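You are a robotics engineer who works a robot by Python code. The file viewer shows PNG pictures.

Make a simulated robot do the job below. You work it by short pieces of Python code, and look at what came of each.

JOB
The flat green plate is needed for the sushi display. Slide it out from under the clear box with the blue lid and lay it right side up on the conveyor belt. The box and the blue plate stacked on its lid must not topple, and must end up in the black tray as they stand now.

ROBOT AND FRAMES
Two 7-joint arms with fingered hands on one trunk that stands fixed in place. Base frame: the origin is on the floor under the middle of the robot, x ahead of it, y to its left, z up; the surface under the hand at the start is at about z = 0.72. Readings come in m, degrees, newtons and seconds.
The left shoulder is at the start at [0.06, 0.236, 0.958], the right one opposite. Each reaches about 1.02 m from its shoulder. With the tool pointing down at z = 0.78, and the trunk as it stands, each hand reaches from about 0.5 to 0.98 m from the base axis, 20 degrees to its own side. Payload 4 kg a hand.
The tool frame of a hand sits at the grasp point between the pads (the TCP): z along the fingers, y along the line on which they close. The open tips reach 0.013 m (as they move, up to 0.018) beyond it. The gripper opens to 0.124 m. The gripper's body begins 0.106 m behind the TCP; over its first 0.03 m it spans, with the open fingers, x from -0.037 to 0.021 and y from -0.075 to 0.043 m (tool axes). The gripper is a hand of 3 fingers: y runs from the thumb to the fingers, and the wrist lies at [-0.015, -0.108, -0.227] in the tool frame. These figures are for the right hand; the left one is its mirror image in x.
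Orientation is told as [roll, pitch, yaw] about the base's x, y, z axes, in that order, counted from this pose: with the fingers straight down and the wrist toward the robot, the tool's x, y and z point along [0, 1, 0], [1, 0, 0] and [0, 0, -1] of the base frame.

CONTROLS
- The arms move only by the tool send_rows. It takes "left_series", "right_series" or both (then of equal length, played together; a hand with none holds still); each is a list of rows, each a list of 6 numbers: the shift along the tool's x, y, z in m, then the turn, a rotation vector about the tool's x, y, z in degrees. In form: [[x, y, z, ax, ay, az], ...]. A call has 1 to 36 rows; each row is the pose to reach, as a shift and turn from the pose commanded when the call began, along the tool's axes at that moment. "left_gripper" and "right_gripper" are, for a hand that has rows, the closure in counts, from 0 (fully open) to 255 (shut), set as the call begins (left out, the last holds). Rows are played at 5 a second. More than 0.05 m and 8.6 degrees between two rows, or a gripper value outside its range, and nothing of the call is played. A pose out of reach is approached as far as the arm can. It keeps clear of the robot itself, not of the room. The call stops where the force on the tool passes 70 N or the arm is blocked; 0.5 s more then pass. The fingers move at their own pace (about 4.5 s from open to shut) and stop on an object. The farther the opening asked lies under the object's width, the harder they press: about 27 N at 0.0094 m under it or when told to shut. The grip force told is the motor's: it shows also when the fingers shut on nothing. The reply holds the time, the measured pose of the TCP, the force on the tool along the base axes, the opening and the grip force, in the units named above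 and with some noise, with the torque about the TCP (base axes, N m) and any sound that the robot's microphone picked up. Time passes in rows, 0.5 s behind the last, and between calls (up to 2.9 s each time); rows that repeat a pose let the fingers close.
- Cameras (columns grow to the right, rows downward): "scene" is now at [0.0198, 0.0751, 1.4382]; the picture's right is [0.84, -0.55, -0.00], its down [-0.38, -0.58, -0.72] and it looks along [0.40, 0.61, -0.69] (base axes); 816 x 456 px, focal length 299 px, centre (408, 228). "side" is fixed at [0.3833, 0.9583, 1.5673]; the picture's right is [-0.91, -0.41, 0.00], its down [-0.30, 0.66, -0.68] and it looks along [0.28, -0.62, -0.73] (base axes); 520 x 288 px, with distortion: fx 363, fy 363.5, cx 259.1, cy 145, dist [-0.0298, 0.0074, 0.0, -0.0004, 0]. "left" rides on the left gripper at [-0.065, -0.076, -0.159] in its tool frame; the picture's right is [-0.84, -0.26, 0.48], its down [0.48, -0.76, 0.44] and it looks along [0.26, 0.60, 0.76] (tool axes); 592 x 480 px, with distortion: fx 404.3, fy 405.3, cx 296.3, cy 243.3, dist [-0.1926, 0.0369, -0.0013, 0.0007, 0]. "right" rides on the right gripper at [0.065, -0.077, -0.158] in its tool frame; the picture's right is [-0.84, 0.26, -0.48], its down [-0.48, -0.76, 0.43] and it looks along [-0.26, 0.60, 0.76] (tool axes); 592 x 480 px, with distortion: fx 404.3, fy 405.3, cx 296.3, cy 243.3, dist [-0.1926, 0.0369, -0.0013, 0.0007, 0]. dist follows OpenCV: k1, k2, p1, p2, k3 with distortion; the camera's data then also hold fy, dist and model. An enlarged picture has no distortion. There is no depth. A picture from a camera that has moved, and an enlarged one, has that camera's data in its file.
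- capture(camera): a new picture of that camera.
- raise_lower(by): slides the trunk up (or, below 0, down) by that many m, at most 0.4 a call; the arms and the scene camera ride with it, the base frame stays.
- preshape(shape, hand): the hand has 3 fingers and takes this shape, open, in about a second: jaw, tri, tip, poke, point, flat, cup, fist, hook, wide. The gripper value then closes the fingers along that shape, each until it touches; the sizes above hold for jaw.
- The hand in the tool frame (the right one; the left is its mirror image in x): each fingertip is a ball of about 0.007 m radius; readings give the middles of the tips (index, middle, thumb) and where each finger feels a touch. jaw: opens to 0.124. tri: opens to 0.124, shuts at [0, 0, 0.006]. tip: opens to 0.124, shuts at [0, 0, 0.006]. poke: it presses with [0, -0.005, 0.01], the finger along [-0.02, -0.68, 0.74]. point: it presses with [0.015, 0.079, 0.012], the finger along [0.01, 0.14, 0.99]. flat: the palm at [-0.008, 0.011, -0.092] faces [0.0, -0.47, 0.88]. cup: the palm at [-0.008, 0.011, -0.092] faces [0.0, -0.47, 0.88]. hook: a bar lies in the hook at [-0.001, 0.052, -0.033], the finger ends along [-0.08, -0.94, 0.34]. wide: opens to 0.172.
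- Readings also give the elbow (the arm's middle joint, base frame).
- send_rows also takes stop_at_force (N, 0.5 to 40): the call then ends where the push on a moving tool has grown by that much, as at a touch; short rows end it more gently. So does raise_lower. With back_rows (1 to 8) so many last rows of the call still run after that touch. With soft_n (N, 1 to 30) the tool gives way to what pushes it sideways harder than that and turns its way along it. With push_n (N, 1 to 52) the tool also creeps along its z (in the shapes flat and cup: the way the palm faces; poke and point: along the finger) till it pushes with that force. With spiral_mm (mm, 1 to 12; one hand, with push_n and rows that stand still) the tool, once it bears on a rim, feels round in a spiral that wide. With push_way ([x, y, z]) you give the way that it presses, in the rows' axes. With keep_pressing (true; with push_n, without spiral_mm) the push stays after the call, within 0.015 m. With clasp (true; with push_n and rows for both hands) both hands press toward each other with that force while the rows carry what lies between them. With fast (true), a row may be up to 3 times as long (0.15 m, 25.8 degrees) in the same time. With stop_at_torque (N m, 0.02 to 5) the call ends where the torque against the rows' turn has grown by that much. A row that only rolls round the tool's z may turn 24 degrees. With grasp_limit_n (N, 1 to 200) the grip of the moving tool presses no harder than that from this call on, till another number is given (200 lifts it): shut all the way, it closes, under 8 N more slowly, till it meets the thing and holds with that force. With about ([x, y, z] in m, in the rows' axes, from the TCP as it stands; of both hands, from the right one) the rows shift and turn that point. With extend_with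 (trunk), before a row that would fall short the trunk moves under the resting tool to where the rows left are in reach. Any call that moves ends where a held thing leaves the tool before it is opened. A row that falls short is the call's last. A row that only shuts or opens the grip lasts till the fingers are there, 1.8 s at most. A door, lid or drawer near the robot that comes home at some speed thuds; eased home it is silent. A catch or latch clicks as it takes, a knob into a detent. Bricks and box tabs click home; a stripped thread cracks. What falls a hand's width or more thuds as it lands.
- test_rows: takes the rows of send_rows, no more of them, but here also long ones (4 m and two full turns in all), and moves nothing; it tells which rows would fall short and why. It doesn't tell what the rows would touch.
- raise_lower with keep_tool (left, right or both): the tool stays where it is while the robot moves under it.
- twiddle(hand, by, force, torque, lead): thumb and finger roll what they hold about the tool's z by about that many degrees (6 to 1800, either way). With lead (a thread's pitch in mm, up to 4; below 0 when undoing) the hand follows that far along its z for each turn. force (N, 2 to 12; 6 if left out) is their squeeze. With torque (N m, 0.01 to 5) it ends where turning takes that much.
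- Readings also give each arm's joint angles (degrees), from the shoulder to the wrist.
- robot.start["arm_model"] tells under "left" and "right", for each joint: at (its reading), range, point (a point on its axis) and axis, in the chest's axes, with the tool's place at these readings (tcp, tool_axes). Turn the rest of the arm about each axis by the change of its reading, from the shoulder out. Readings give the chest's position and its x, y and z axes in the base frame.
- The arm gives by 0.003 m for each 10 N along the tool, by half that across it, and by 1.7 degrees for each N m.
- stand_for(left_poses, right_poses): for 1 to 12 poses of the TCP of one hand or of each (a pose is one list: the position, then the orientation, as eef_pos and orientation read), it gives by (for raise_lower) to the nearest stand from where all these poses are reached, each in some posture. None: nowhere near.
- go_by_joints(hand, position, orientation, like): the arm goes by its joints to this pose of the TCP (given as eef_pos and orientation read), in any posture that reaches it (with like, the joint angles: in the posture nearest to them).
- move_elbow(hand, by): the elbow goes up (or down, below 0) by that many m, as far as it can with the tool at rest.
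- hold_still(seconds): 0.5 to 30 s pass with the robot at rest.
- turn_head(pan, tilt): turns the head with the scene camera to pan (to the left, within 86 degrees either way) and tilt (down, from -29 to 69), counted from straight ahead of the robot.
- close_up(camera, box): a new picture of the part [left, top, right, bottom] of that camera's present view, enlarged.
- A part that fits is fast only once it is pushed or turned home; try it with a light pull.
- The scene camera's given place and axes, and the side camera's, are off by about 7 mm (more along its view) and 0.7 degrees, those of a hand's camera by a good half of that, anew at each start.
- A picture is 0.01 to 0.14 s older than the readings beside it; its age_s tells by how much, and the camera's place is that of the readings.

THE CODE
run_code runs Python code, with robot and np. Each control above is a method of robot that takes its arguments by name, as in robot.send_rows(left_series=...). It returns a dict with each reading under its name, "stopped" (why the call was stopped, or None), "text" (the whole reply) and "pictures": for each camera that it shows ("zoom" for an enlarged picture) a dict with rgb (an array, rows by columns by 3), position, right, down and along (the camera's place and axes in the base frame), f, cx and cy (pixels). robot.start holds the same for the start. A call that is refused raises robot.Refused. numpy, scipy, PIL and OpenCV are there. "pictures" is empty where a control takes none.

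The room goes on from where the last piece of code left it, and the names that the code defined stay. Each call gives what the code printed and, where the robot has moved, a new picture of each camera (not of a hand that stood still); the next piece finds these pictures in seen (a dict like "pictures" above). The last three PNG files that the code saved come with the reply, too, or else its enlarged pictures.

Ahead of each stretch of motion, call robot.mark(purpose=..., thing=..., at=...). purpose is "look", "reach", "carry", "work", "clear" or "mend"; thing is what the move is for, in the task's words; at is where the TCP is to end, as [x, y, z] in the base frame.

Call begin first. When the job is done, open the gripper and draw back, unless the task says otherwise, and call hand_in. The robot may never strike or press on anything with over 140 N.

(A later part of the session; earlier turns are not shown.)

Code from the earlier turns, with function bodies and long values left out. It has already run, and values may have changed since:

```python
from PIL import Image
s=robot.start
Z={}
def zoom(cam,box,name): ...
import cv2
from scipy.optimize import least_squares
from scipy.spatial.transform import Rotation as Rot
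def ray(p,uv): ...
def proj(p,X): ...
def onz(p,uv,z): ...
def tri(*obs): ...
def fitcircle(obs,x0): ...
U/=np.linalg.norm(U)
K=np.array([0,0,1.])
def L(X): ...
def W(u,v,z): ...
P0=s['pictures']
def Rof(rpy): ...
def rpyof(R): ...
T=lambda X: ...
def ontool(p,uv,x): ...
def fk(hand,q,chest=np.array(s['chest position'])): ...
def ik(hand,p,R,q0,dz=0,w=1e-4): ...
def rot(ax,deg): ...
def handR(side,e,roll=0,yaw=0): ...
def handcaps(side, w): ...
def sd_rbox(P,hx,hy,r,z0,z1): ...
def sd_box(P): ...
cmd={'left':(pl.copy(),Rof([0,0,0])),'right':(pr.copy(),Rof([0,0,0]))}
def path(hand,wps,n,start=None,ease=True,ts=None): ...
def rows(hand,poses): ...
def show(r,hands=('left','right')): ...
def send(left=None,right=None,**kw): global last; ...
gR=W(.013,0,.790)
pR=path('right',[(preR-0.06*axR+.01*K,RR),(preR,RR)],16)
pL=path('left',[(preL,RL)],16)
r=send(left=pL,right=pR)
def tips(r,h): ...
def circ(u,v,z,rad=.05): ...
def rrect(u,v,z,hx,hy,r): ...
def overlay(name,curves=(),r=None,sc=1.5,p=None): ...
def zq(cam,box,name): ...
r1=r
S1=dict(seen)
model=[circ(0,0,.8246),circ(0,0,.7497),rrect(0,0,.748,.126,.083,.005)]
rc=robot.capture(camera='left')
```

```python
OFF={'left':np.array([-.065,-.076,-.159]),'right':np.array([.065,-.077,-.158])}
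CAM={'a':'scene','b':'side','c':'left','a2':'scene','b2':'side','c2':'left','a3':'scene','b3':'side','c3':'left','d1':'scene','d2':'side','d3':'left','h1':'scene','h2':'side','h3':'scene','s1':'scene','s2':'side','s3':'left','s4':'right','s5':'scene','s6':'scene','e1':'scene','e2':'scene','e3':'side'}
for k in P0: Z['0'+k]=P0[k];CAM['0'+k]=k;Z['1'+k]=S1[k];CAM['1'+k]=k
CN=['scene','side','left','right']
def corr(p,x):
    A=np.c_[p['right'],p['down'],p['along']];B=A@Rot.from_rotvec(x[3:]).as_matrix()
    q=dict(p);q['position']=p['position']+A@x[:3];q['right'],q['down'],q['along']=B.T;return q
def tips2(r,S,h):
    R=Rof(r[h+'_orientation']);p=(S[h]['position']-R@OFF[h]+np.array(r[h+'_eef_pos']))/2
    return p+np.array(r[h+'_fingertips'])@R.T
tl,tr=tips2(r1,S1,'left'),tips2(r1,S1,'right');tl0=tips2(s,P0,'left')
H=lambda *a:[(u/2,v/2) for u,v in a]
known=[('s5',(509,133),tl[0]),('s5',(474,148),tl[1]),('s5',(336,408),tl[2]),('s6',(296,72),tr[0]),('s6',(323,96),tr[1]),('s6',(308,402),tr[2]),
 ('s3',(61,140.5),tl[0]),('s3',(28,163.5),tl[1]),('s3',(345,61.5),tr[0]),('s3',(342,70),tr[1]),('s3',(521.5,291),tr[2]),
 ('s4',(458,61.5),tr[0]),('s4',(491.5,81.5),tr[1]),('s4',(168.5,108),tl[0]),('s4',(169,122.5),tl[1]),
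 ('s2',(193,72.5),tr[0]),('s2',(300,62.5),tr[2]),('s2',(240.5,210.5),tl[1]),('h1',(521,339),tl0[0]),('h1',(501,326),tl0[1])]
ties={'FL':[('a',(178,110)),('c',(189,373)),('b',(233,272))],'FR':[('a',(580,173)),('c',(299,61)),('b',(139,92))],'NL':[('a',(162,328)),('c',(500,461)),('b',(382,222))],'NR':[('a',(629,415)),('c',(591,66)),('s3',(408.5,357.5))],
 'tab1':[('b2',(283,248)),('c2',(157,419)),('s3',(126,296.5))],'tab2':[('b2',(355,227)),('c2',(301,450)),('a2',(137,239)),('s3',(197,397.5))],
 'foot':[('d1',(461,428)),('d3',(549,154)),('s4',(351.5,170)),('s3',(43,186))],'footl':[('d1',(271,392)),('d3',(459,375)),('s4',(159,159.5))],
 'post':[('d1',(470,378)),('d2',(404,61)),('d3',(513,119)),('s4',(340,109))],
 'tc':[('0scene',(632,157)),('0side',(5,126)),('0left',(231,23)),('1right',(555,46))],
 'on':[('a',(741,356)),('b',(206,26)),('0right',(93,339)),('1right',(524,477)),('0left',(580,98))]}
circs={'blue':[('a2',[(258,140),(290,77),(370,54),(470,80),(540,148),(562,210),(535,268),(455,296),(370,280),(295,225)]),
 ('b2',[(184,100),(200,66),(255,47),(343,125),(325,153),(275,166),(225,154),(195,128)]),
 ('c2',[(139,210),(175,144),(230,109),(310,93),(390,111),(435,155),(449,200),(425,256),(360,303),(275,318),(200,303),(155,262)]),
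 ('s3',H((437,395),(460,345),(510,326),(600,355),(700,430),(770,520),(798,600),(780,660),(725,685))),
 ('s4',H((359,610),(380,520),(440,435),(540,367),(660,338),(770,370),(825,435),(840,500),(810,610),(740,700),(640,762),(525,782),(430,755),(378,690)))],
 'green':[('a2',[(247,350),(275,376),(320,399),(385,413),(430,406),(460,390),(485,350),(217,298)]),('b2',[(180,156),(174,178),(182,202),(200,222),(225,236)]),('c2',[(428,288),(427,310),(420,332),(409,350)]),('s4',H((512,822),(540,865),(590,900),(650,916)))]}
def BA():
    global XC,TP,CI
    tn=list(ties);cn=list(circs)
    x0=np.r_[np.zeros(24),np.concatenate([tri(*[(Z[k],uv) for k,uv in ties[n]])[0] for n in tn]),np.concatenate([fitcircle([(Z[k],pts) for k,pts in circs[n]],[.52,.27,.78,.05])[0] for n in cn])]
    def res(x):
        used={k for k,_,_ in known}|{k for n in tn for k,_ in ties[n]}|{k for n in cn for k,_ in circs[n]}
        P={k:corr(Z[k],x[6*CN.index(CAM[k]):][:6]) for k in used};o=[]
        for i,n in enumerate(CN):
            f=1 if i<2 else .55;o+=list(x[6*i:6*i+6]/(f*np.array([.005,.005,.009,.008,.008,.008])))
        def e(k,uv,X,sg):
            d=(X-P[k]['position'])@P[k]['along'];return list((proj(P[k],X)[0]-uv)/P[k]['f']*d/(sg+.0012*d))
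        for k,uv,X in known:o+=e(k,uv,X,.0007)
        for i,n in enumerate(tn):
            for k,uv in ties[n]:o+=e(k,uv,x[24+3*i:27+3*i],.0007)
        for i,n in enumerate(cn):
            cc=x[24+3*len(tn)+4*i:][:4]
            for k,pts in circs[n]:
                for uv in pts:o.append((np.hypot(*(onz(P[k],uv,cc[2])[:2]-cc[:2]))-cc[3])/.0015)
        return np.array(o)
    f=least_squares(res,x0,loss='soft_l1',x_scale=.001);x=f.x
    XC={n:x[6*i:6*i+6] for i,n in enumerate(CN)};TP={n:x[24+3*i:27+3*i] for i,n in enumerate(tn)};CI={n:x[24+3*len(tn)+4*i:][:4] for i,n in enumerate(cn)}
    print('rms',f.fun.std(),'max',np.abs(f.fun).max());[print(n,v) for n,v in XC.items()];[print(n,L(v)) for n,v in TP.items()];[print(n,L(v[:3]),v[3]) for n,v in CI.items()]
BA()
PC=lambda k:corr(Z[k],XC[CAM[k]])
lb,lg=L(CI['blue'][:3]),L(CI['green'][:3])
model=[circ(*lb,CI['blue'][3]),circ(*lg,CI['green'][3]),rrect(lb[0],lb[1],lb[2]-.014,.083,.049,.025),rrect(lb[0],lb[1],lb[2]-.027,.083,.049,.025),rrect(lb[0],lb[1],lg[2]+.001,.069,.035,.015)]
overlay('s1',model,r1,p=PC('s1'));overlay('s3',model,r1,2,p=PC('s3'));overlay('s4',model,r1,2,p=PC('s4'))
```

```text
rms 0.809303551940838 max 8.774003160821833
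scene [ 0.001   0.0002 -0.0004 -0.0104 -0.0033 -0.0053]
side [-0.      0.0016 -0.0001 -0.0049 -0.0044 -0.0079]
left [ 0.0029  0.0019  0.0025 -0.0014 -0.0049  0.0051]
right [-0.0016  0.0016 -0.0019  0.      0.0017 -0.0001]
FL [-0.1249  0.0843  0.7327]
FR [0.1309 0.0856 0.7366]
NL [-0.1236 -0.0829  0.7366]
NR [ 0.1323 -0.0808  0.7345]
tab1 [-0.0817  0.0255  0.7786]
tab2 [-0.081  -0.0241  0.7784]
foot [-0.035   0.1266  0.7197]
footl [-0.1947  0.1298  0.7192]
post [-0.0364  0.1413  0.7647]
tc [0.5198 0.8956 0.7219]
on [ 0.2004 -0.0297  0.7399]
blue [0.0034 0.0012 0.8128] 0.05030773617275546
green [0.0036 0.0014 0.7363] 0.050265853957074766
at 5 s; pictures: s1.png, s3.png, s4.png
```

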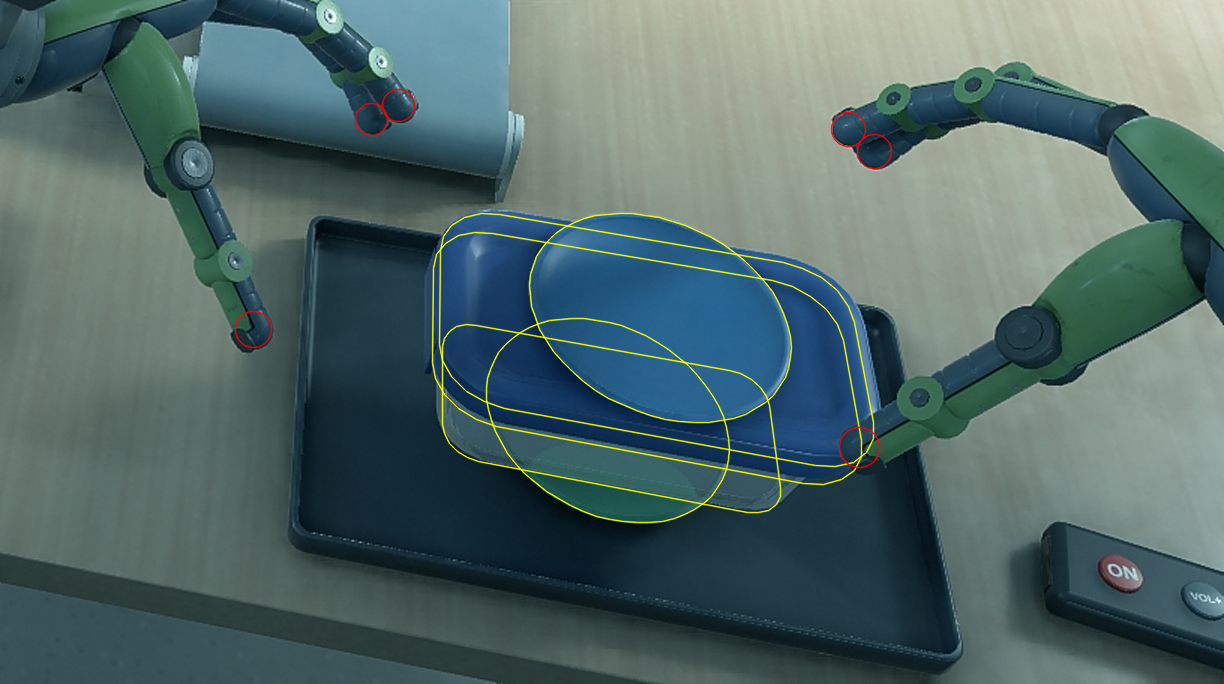

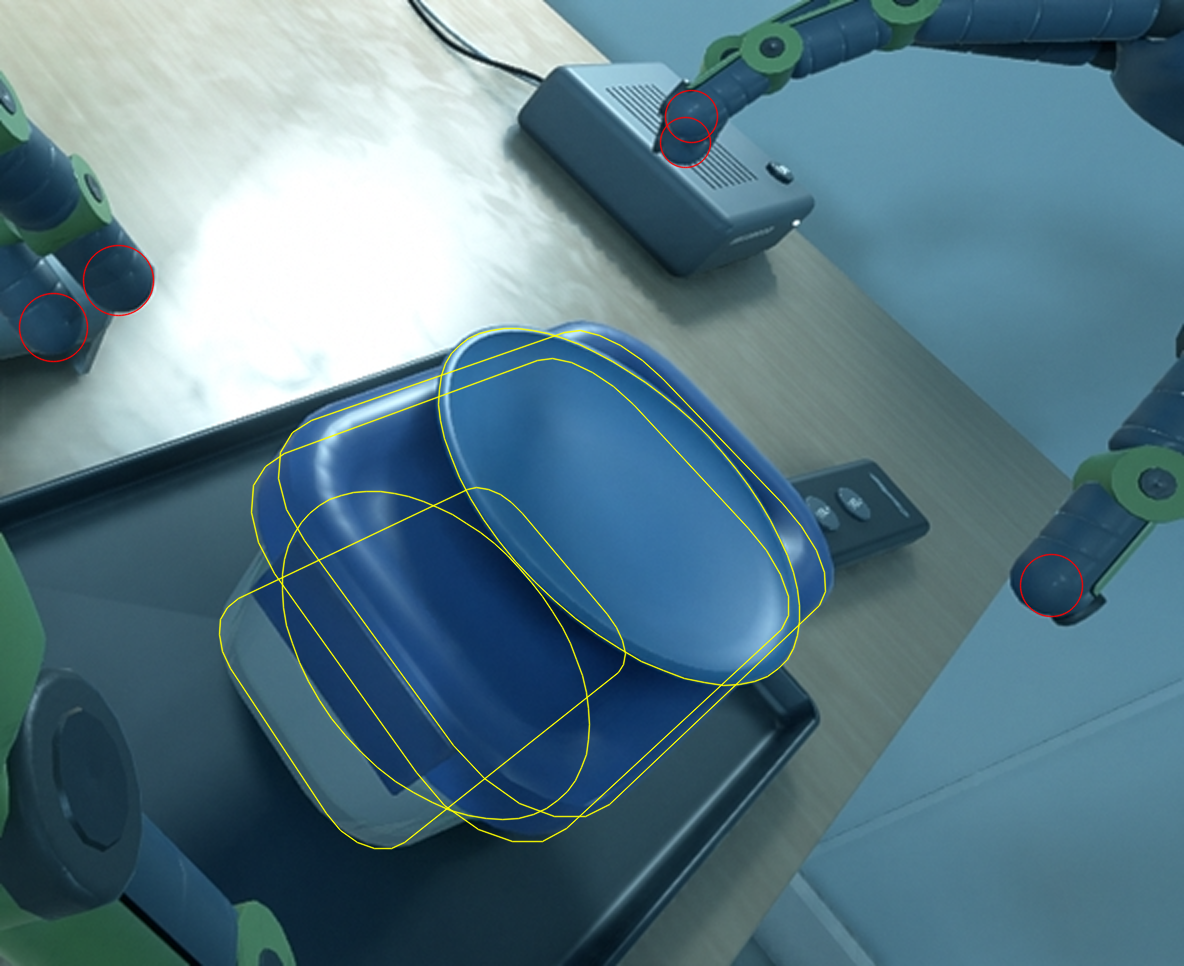

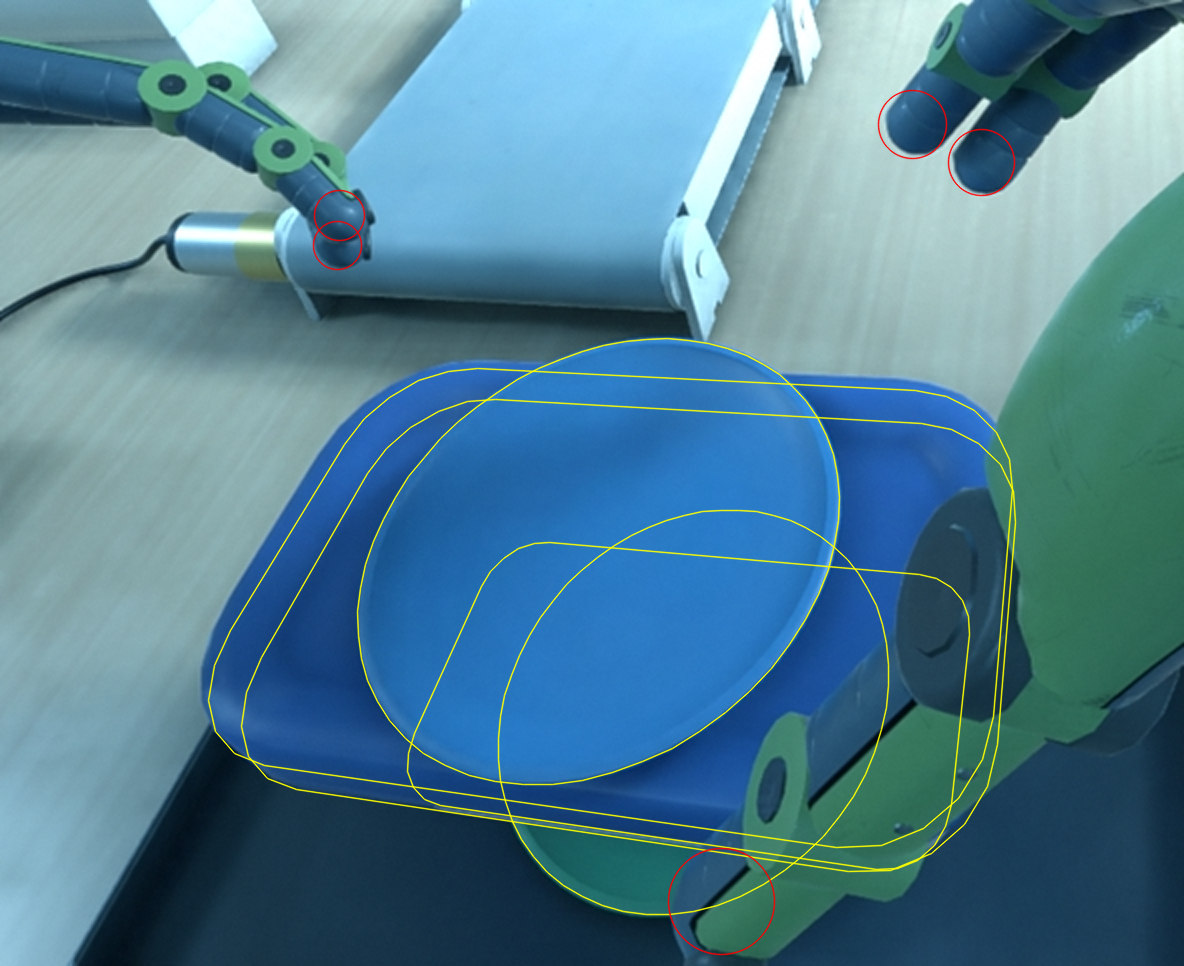

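```python
C=W(.0035,.0013,0)
RR=handR('right',50,7);gR=W(.014,-.002,.787)
robot.mark(purpose='reach',thing='clear box with the blue lid',at=list(map(float,gR)))
r=send(right=path('right',[(gR,RR)],9))
print(L(tips(r,'right')))
zq('left',[320,200,560,430],'t1');CAM['t1']='left';overlay('t1',[],r,1.5,p=PC('t1'))
zq('scene',[490,250,590,330],'t2');CAM['t2']='scene';overlay('t2',[],r,1.2,p=PC('t2'))
zq('side',[275,115,355,195],'t3');CAM['t3']='side';overlay('t3',[],r,1.8,p=PC('t3'))
```

```text
t 6.7 stopped None
left L [-0.1377  0.0186  0.8183] cmd [-0.1385  0.0187  0.815 ] rpy [-55.0, 0.0, 24.8] [-55.    0.   24.6]
    {'ft_force': [-0.9, -0.2, -0.9], 'ft_torque': [-0.01, 0.02, 0.01], 'grip_width': 0.1239, 'grip_force': 0.0, 'shape': 'jaw', 'fingertips': [[-0.0081, 0.0695, 0.0046], [0.0086, 0.0682, 0.005], [-0.0003, -0.0689, 0.0023]], 'joint angles': [-63.7, -30.6, -106.9, 139.7, 85.9, 20.5, -100.3], 'elbow': [0.001, 0.544, 1.2048]}
right L [ 0.0138 -0.002   0.7883] cmd [ 0.014 -0.002  0.787] rpy [40.1, -5.6, 40.0] [40.2 -5.4 40.1]
    {'ft_force': [1.0, -0.3, -0.4], 'ft_torque': [-0.01, 0.0, 0.0], 'grip_width': 0.124, 'grip_force': 0.2, 'shape': 'jaw', 'fingertips': [[0.0079, 0.0691, 0.005], [-0.0093, 0.0694, 0.0044], [0.0006, -0.0689, 0.0024]], 'joint angles': [-2.2, 62.2, 37.2, 99.0, -28.5, 2.8, 13.3], 'elbow': [0.4255, -0.252, 1.1192], "joints allow a turn about the tool's z of": [170.0, -140.0]}
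{'trunk travel left (down, up)': [-0.321, 0.269], 'chest position': [0.0015, 0.0015, 0.9568], 'head pan, tilt': [56.8, 43.6]}
[[ 0.0101  0.0671  0.7963]
 [ 0.0237  0.0674  0.7858]
 [ 0.0062 -0.0701  0.7801]]
at 7 s; pictures: scene, right, side, t1.png, t2.png, t3.png
```

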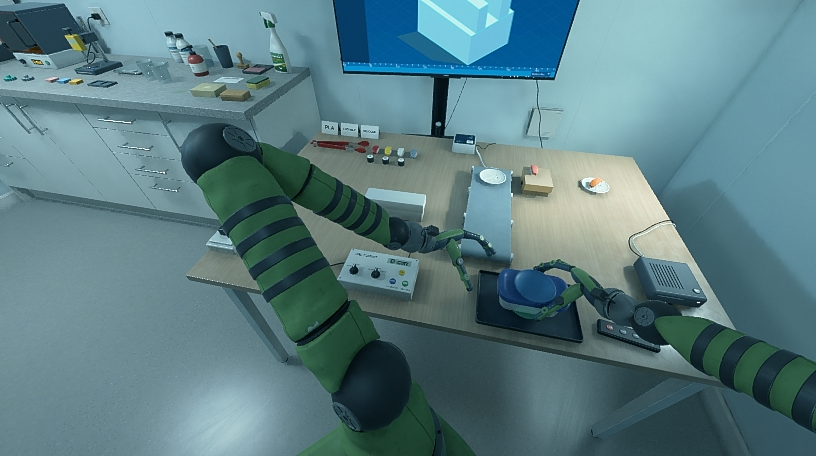

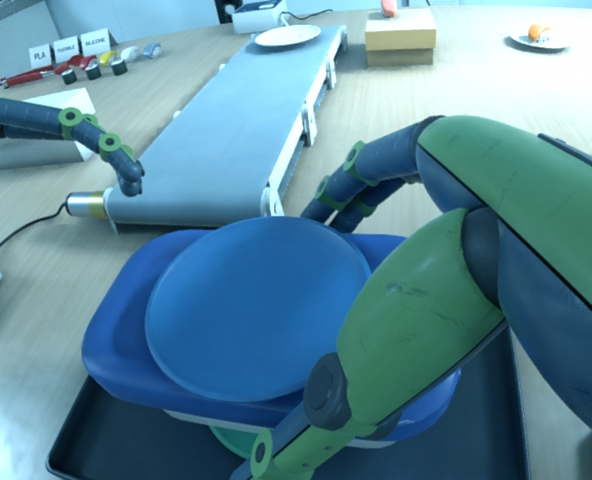

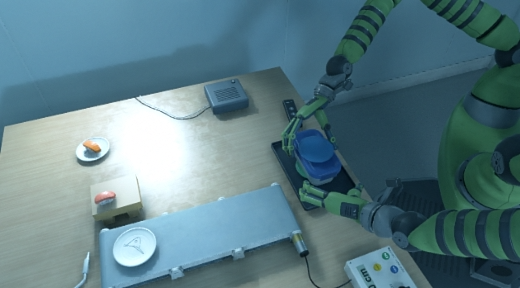

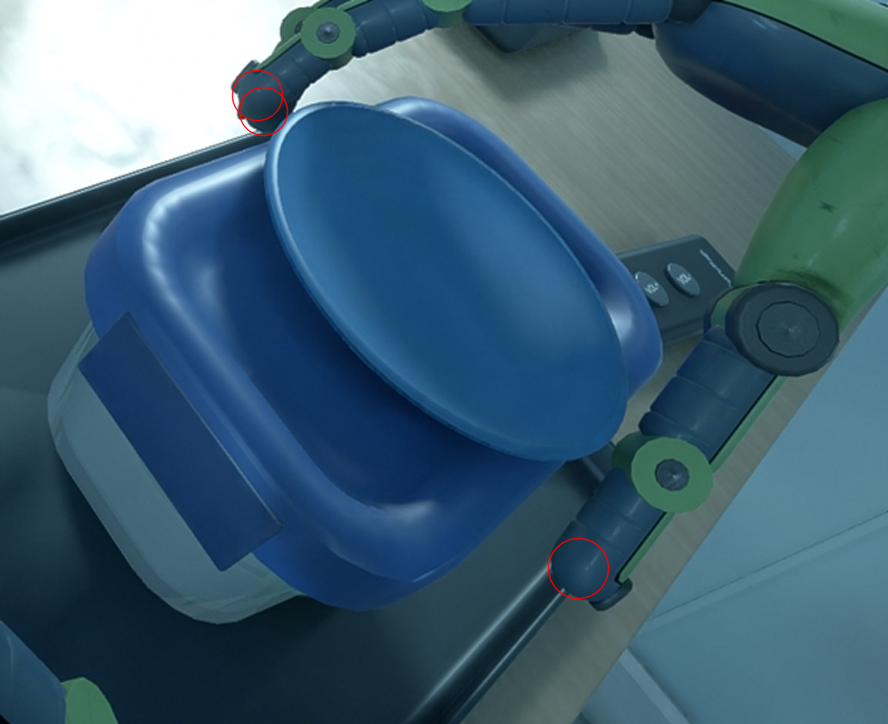

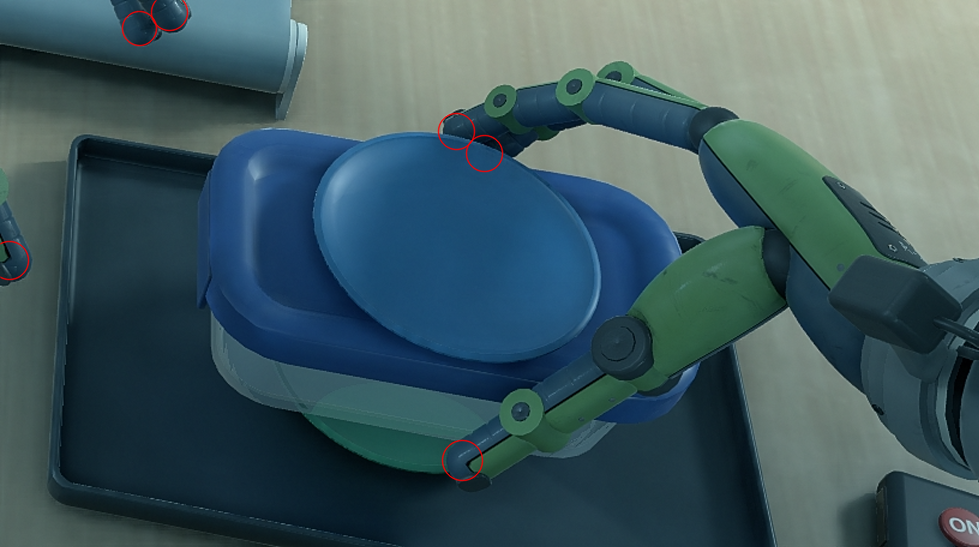

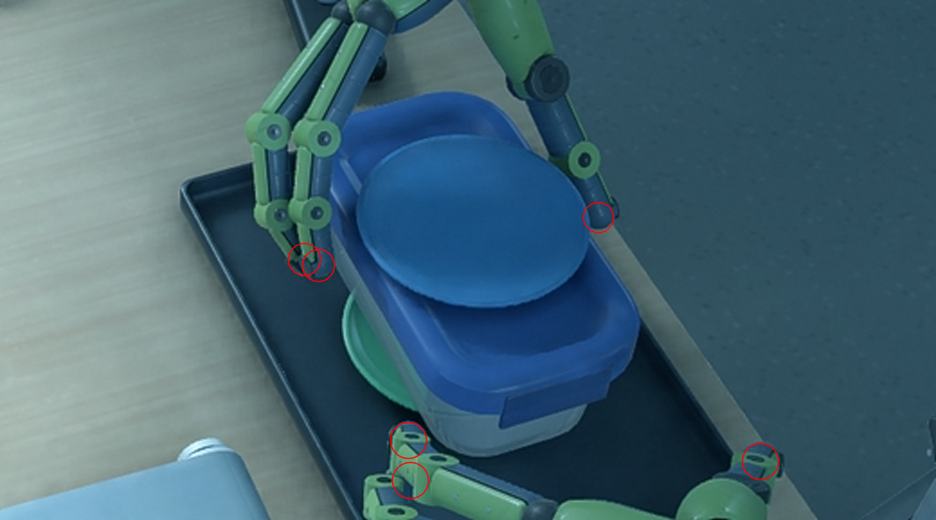

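```python
r=send(right=[cmd['right']],right_gripper=255,grasp_limit_n=16)
print(L(tips(r,'right')))
def views(r,boxes,curves=(),tp=True):
    for i,(cam,box,sc) in enumerate(boxes):
        n='v%d_%d'%(int(r['t']*10),i);zq(cam,box,n);CAM[n]=cam;overlay(n,curves,r if tp else None,sc,p=PC(n));print(n,cam,sc)
views(r,[('left',[320,200,560,430],1.5),('scene',[490,250,590,330],1.2),('side',[275,115,355,195],1.8)],[circ(0,0,.8128)])
```

```text
t 8.9 stopped None
left L [-0.1376  0.0187  0.8182] cmd [-0.1385  0.0187  0.815 ] rpy [-55.0, 0.0, 24.8] [-55.    0.   24.6]
    {'ft_force': [-0.2, -0.2, -0.3], 'mean force': [-0.05, 0.02, -0.05], 'ft_torque': [0.02, 0.03, 0.0], 'grip_width': 0.1239, 'grip_force': 0.1, 'shape': 'jaw', 'fingertips': [[-0.0081, 0.0695, 0.0046], [0.0086, 0.0682, 0.005], [-0.0003, -0.0689, 0.0023]], 'joint angles': [-63.7, -30.6, -106.9, 139.7, 85.9, 20.4, -100.3], 'elbow': [-0.0012, 0.5463, 1.1985]}
right L [ 0.014  -0.002   0.7883] cmd [ 0.014 -0.002  0.787] rpy [40.0, -5.4, 40.1] [40.2 -5.4 40.1]
    {'ft_force': [-0.1, 0.0, -0.1], 'mean force': [-0.24, 0.01, 0.18], 'ft_torque': [0.02, -0.04, -0.04], 'grip_width': 0.0945, 'grip_force': 16.1, 'shape': 'jaw', 'fingertips': [[0.0089, 0.0561, 0.0048], [-0.0084, 0.0531, 0.0046], [0.0001, -0.051, 0.0068]], 'touch': [[0.0097, 0.0519, 0.0043], [-0.0071, 0.0529, -0.0008], [0.0002, -0.0426, -0.026]], 'joint angles': [-2.2, 62.2, 37.2, 98.8, -28.4, 3.1, 13.3], 'elbow': [0.4272, -0.2544, 1.1194], "joints allow a turn about the tool's z of": [170.0, -140.0]}
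{'trunk travel left (down, up)': [-0.321, 0.269], 'chest position': [0.0015, 0.0015, 0.9568], 'head pan, tilt': [56.8, 43.6]}
[[ 0.0086  0.0542  0.7956]
 [ 0.0218  0.0512  0.7844]
 [ 0.0056 -0.0518  0.7784]]
v89_0 left 1.5
v89_1 scene 1.2
v89_2 side 1.8
at 11 s; pictures: scene, right, side, v89_0.png, v89_1.png, v89_2.png
```

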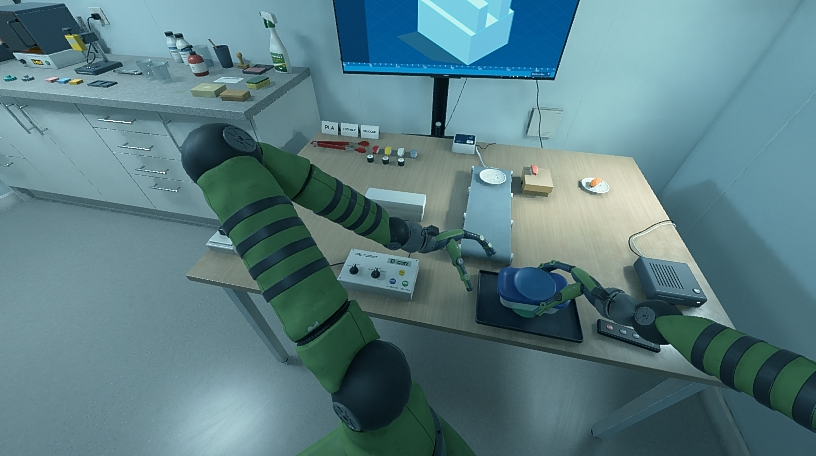

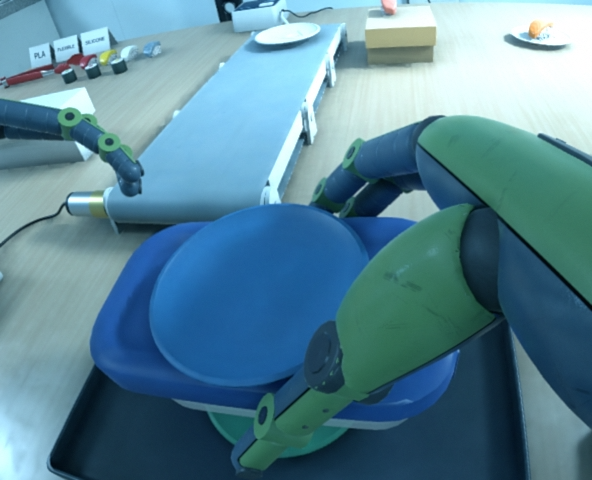

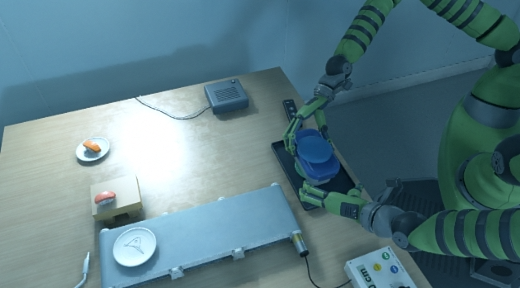

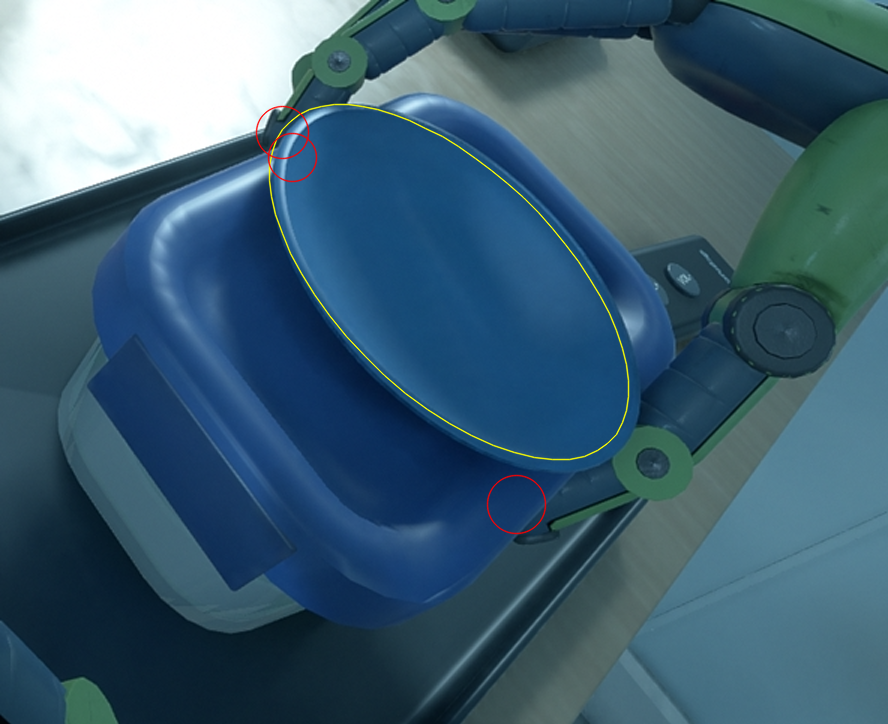

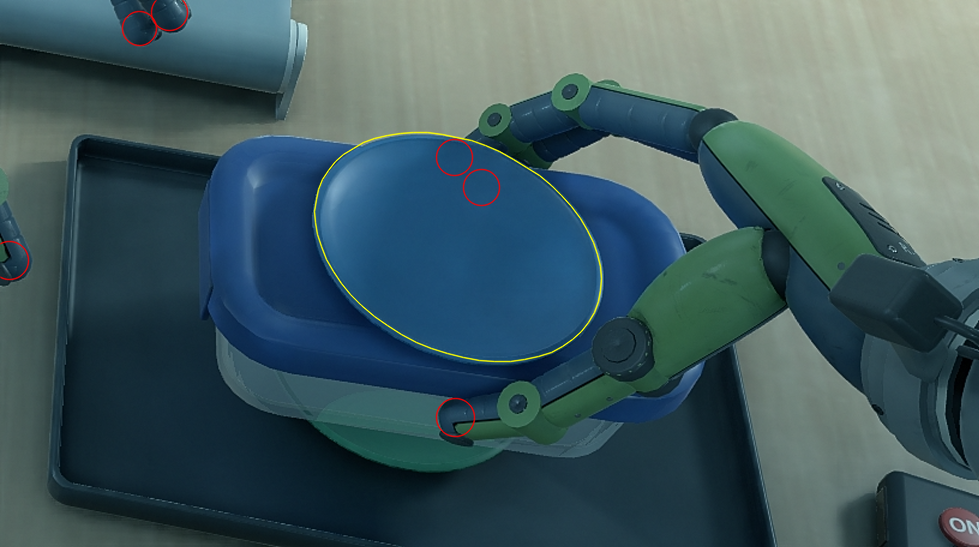

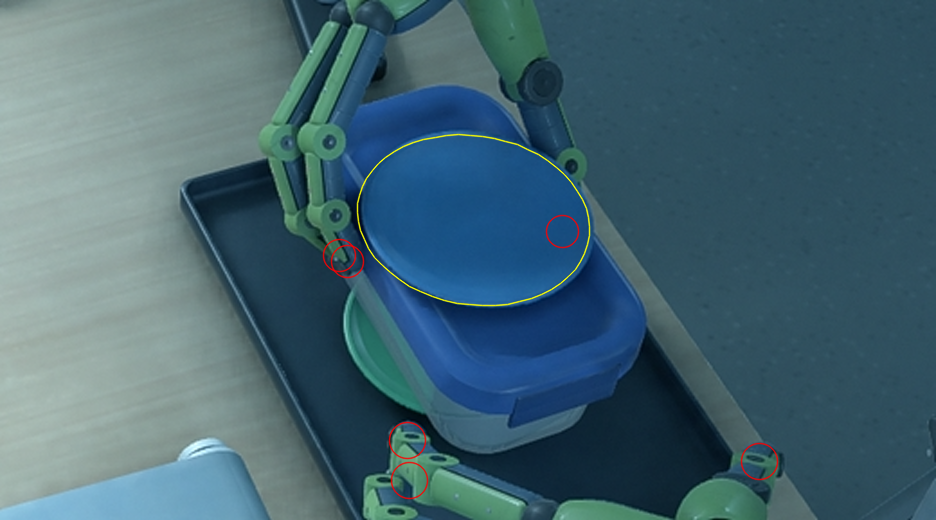

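```python
upR=gR+0.048*K+0.033*U
robot.mark(purpose='carry',thing='clear box with the blue lid: hold it just above the green plate',at=list(map(float,upR)))
r=send(right=path('right',[(gR+0.022*K,RR)],7))
views(r,[('left',[320,200,592,430],1.5),('scene',[490,250,590,330],1.2),('side',[275,115,355,195],1.8)],[circ(0,0,.8348),circ(0,0,.7363)],False)
```

```text
t 12.9 stopped None
left L [-0.1376  0.0186  0.8183] cmd [-0.1385  0.0187  0.815 ] rpy [-55.0, 0.0, 24.8] [-55.    0.   24.6]
    {'ft_force': [0.0, 0.5, 0.1], 'ft_torque': [0.0, -0.02, 0.0], 'grip_width': 0.1239, 'grip_force': 0.0, 'shape': 'jaw', 'fingertips': [[-0.0081, 0.0695, 0.0046], [0.0086, 0.0682, 0.005], [-0.0003, -0.0689, 0.0023]], 'joint angles': [-63.7, -30.6, -106.9, 139.7, 85.9, 20.5, -100.3], 'elbow': [-0.0012, 0.5468, 1.2022]}
right L [ 0.0138 -0.0049  0.8098] cmd [ 0.014 -0.002  0.809] rpy [40.1, -5.4, 40.2] [40.2 -5.4 40.1]
    {'ft_force': [0.1, 0.7, -0.3], 'ft_torque': [-0.01, 0.01, 0.01], 'grip_width': 0.0972, 'grip_force': 16.3, 'shape': 'jaw', 'fingertips': [[0.0079, 0.0619, 0.0056], [-0.0092, 0.0549, 0.0052], [-0.0015, -0.0626, 0.0013]], 'touch': [[0.0075, 0.0577, 0.0037], [-0.006, 0.055, -0.0019], [0.0003, -0.0365, -0.0272]], 'joint angles': [-2.4, 60.2, 38.1, 99.0, -27.5, 4.8, 13.9], 'elbow': [0.4175, -0.2583, 1.1317], "joints allow a turn about the tool's z of": [170.0, -140.0]}
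{'trunk travel left (down, up)': [-0.321, 0.269], 'chest position': [0.0015, 0.0015, 0.9568], 'head pan, tilt': [56.8, 43.6]}
v129_0 left 1.5
v129_1 scene 1.2
v129_2 side 1.8
at 14 s; pictures: scene, right, side, v129_0.png, v129_1.png, v129_2.png
```

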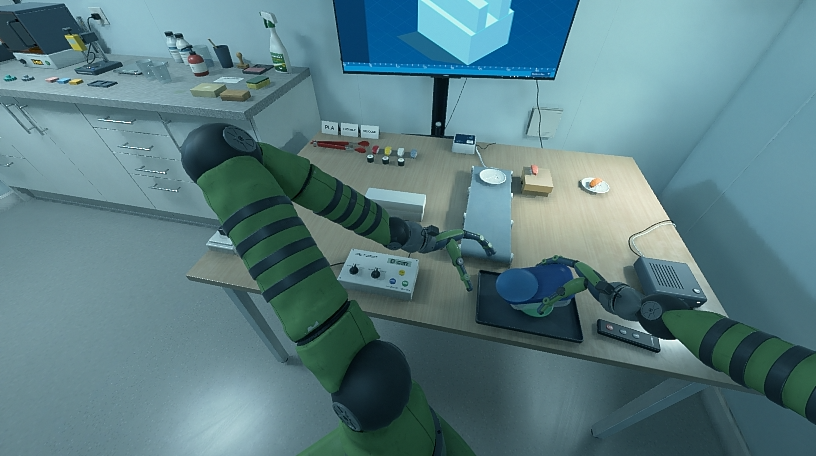

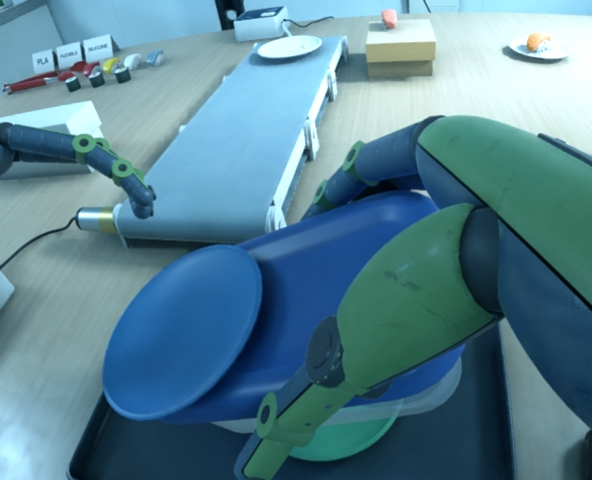

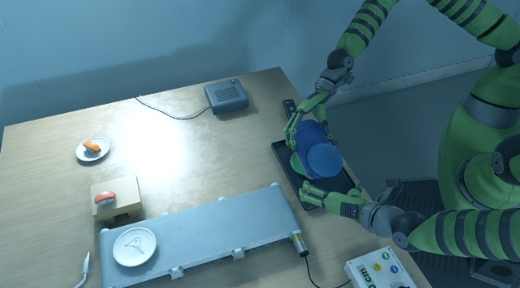

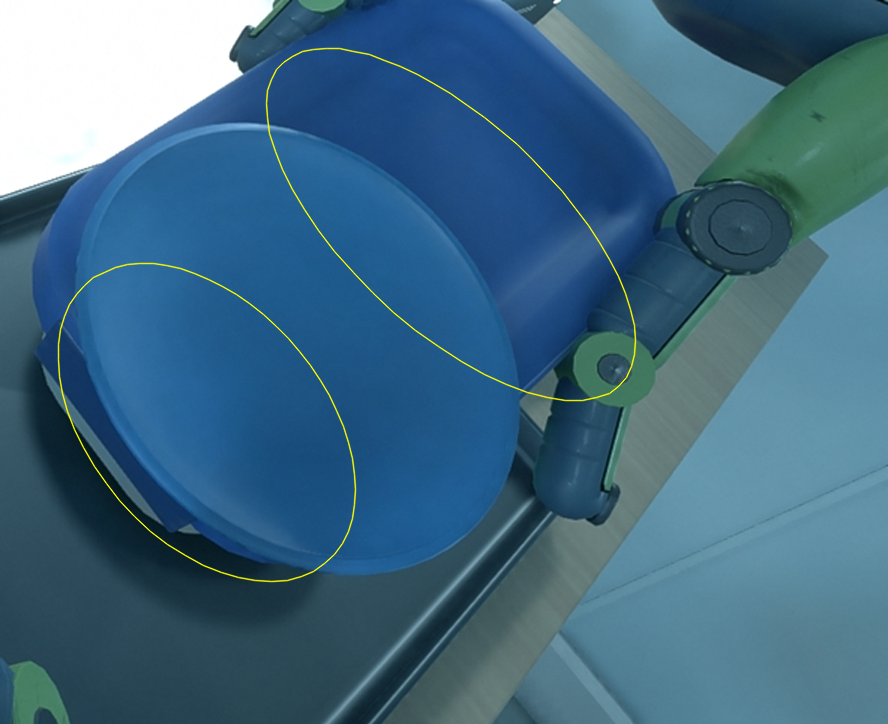

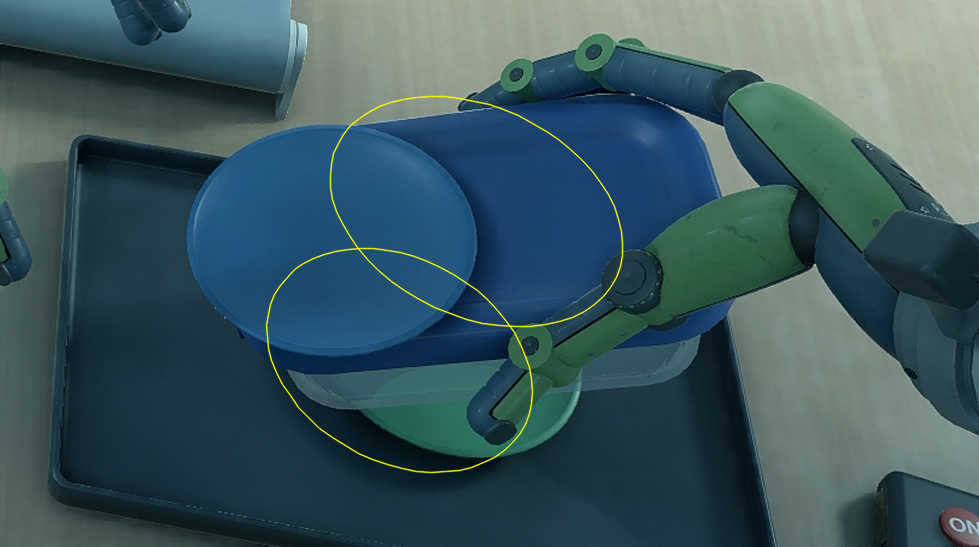

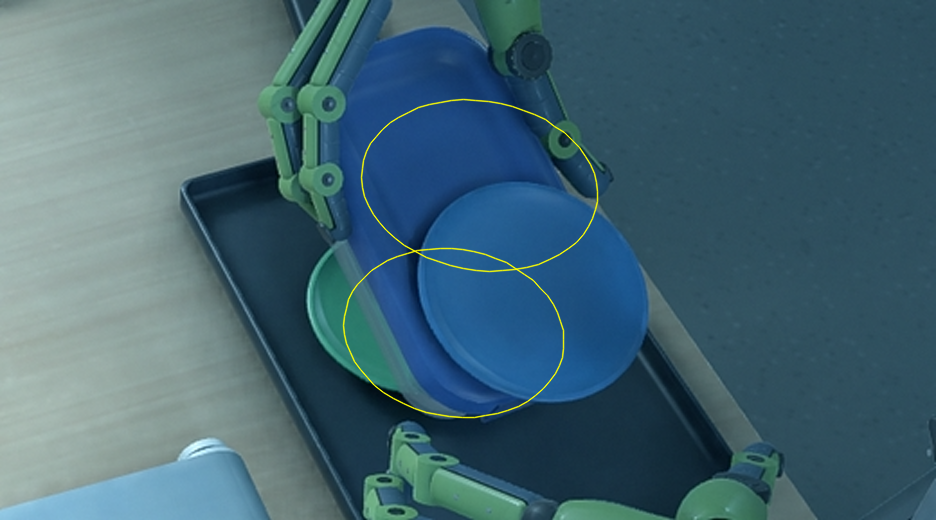

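```python
print(r['text'])
r2=r
for n,cam,box,sc in(('m1','right',[80,170,500,480],2),('m2','left',[300,170,560,430],2),('m3','scene',[488,252,592,325],1.5)):
    zq(cam,box,n);CAM[n]=cam;overlay(n,[],None,sc)
```

```text
t: 12.9
left_eef_pos: [0.441, 0.3791, 0.8183]
left_orientation: [-55.0, 0.0, 24.8]
left_ft_force: [0.0, 0.5, 0.1]
left_ft_torque: [0.0, -0.02, 0.0]
left_grip_width: 0.1239
left_grip_force: 0.0
left_shape: jaw
left_fingertips: [[-0.0081, 0.0695, 0.0046], [0.0086, 0.0682, 0.005], [-0.0003, -0.0689, 0.0023]]
left_joint angles: [-63.7, -30.6, -106.9, 139.7, 85.9, 20.5, -100.3]
left_elbow: [-0.0012, 0.5468, 1.2022]
right_eef_pos: [0.5306, 0.2548, 0.8098]
right_orientation: [40.1, -5.4, 40.2]
right_ft_force: [0.1, 0.7, -0.3]
right_ft_torque: [-0.01, 0.01, 0.01]
right_grip_width: 0.0972
right_grip_force: 16.3
right_shape: jaw
right_fingertips: [[0.0079, 0.0619, 0.0056], [-0.0092, 0.0549, 0.0052], [-0.0015, -0.0626, 0.0013]]
right_touch: [[0.0075, 0.0577, 0.0037], [-0.006, 0.055, -0.0019], [0.0003, -0.0365, -0.0272]]
right_joint angles: [-2.4, 60.2, 38.1, 99.0, -27.5, 4.8, 13.9]
right_elbow: [0.4175, -0.2583, 1.1317]
right joints allow a turn about the tool's z of: [170.0, -140.0]
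trunk travel left (down, up): [-0.321, 0.269]
chest position: [0.0015, 0.0015, 0.9568]
chest axes: [[1.0, 0.0, -0.0016], [0.0, 1.0, -0.0014], [0.0016, 0.0014, 1.0]]
head pan, tilt: [56.8, 43.6]
at 14 s; pictures: m1.png, m2.png, m3.png
```

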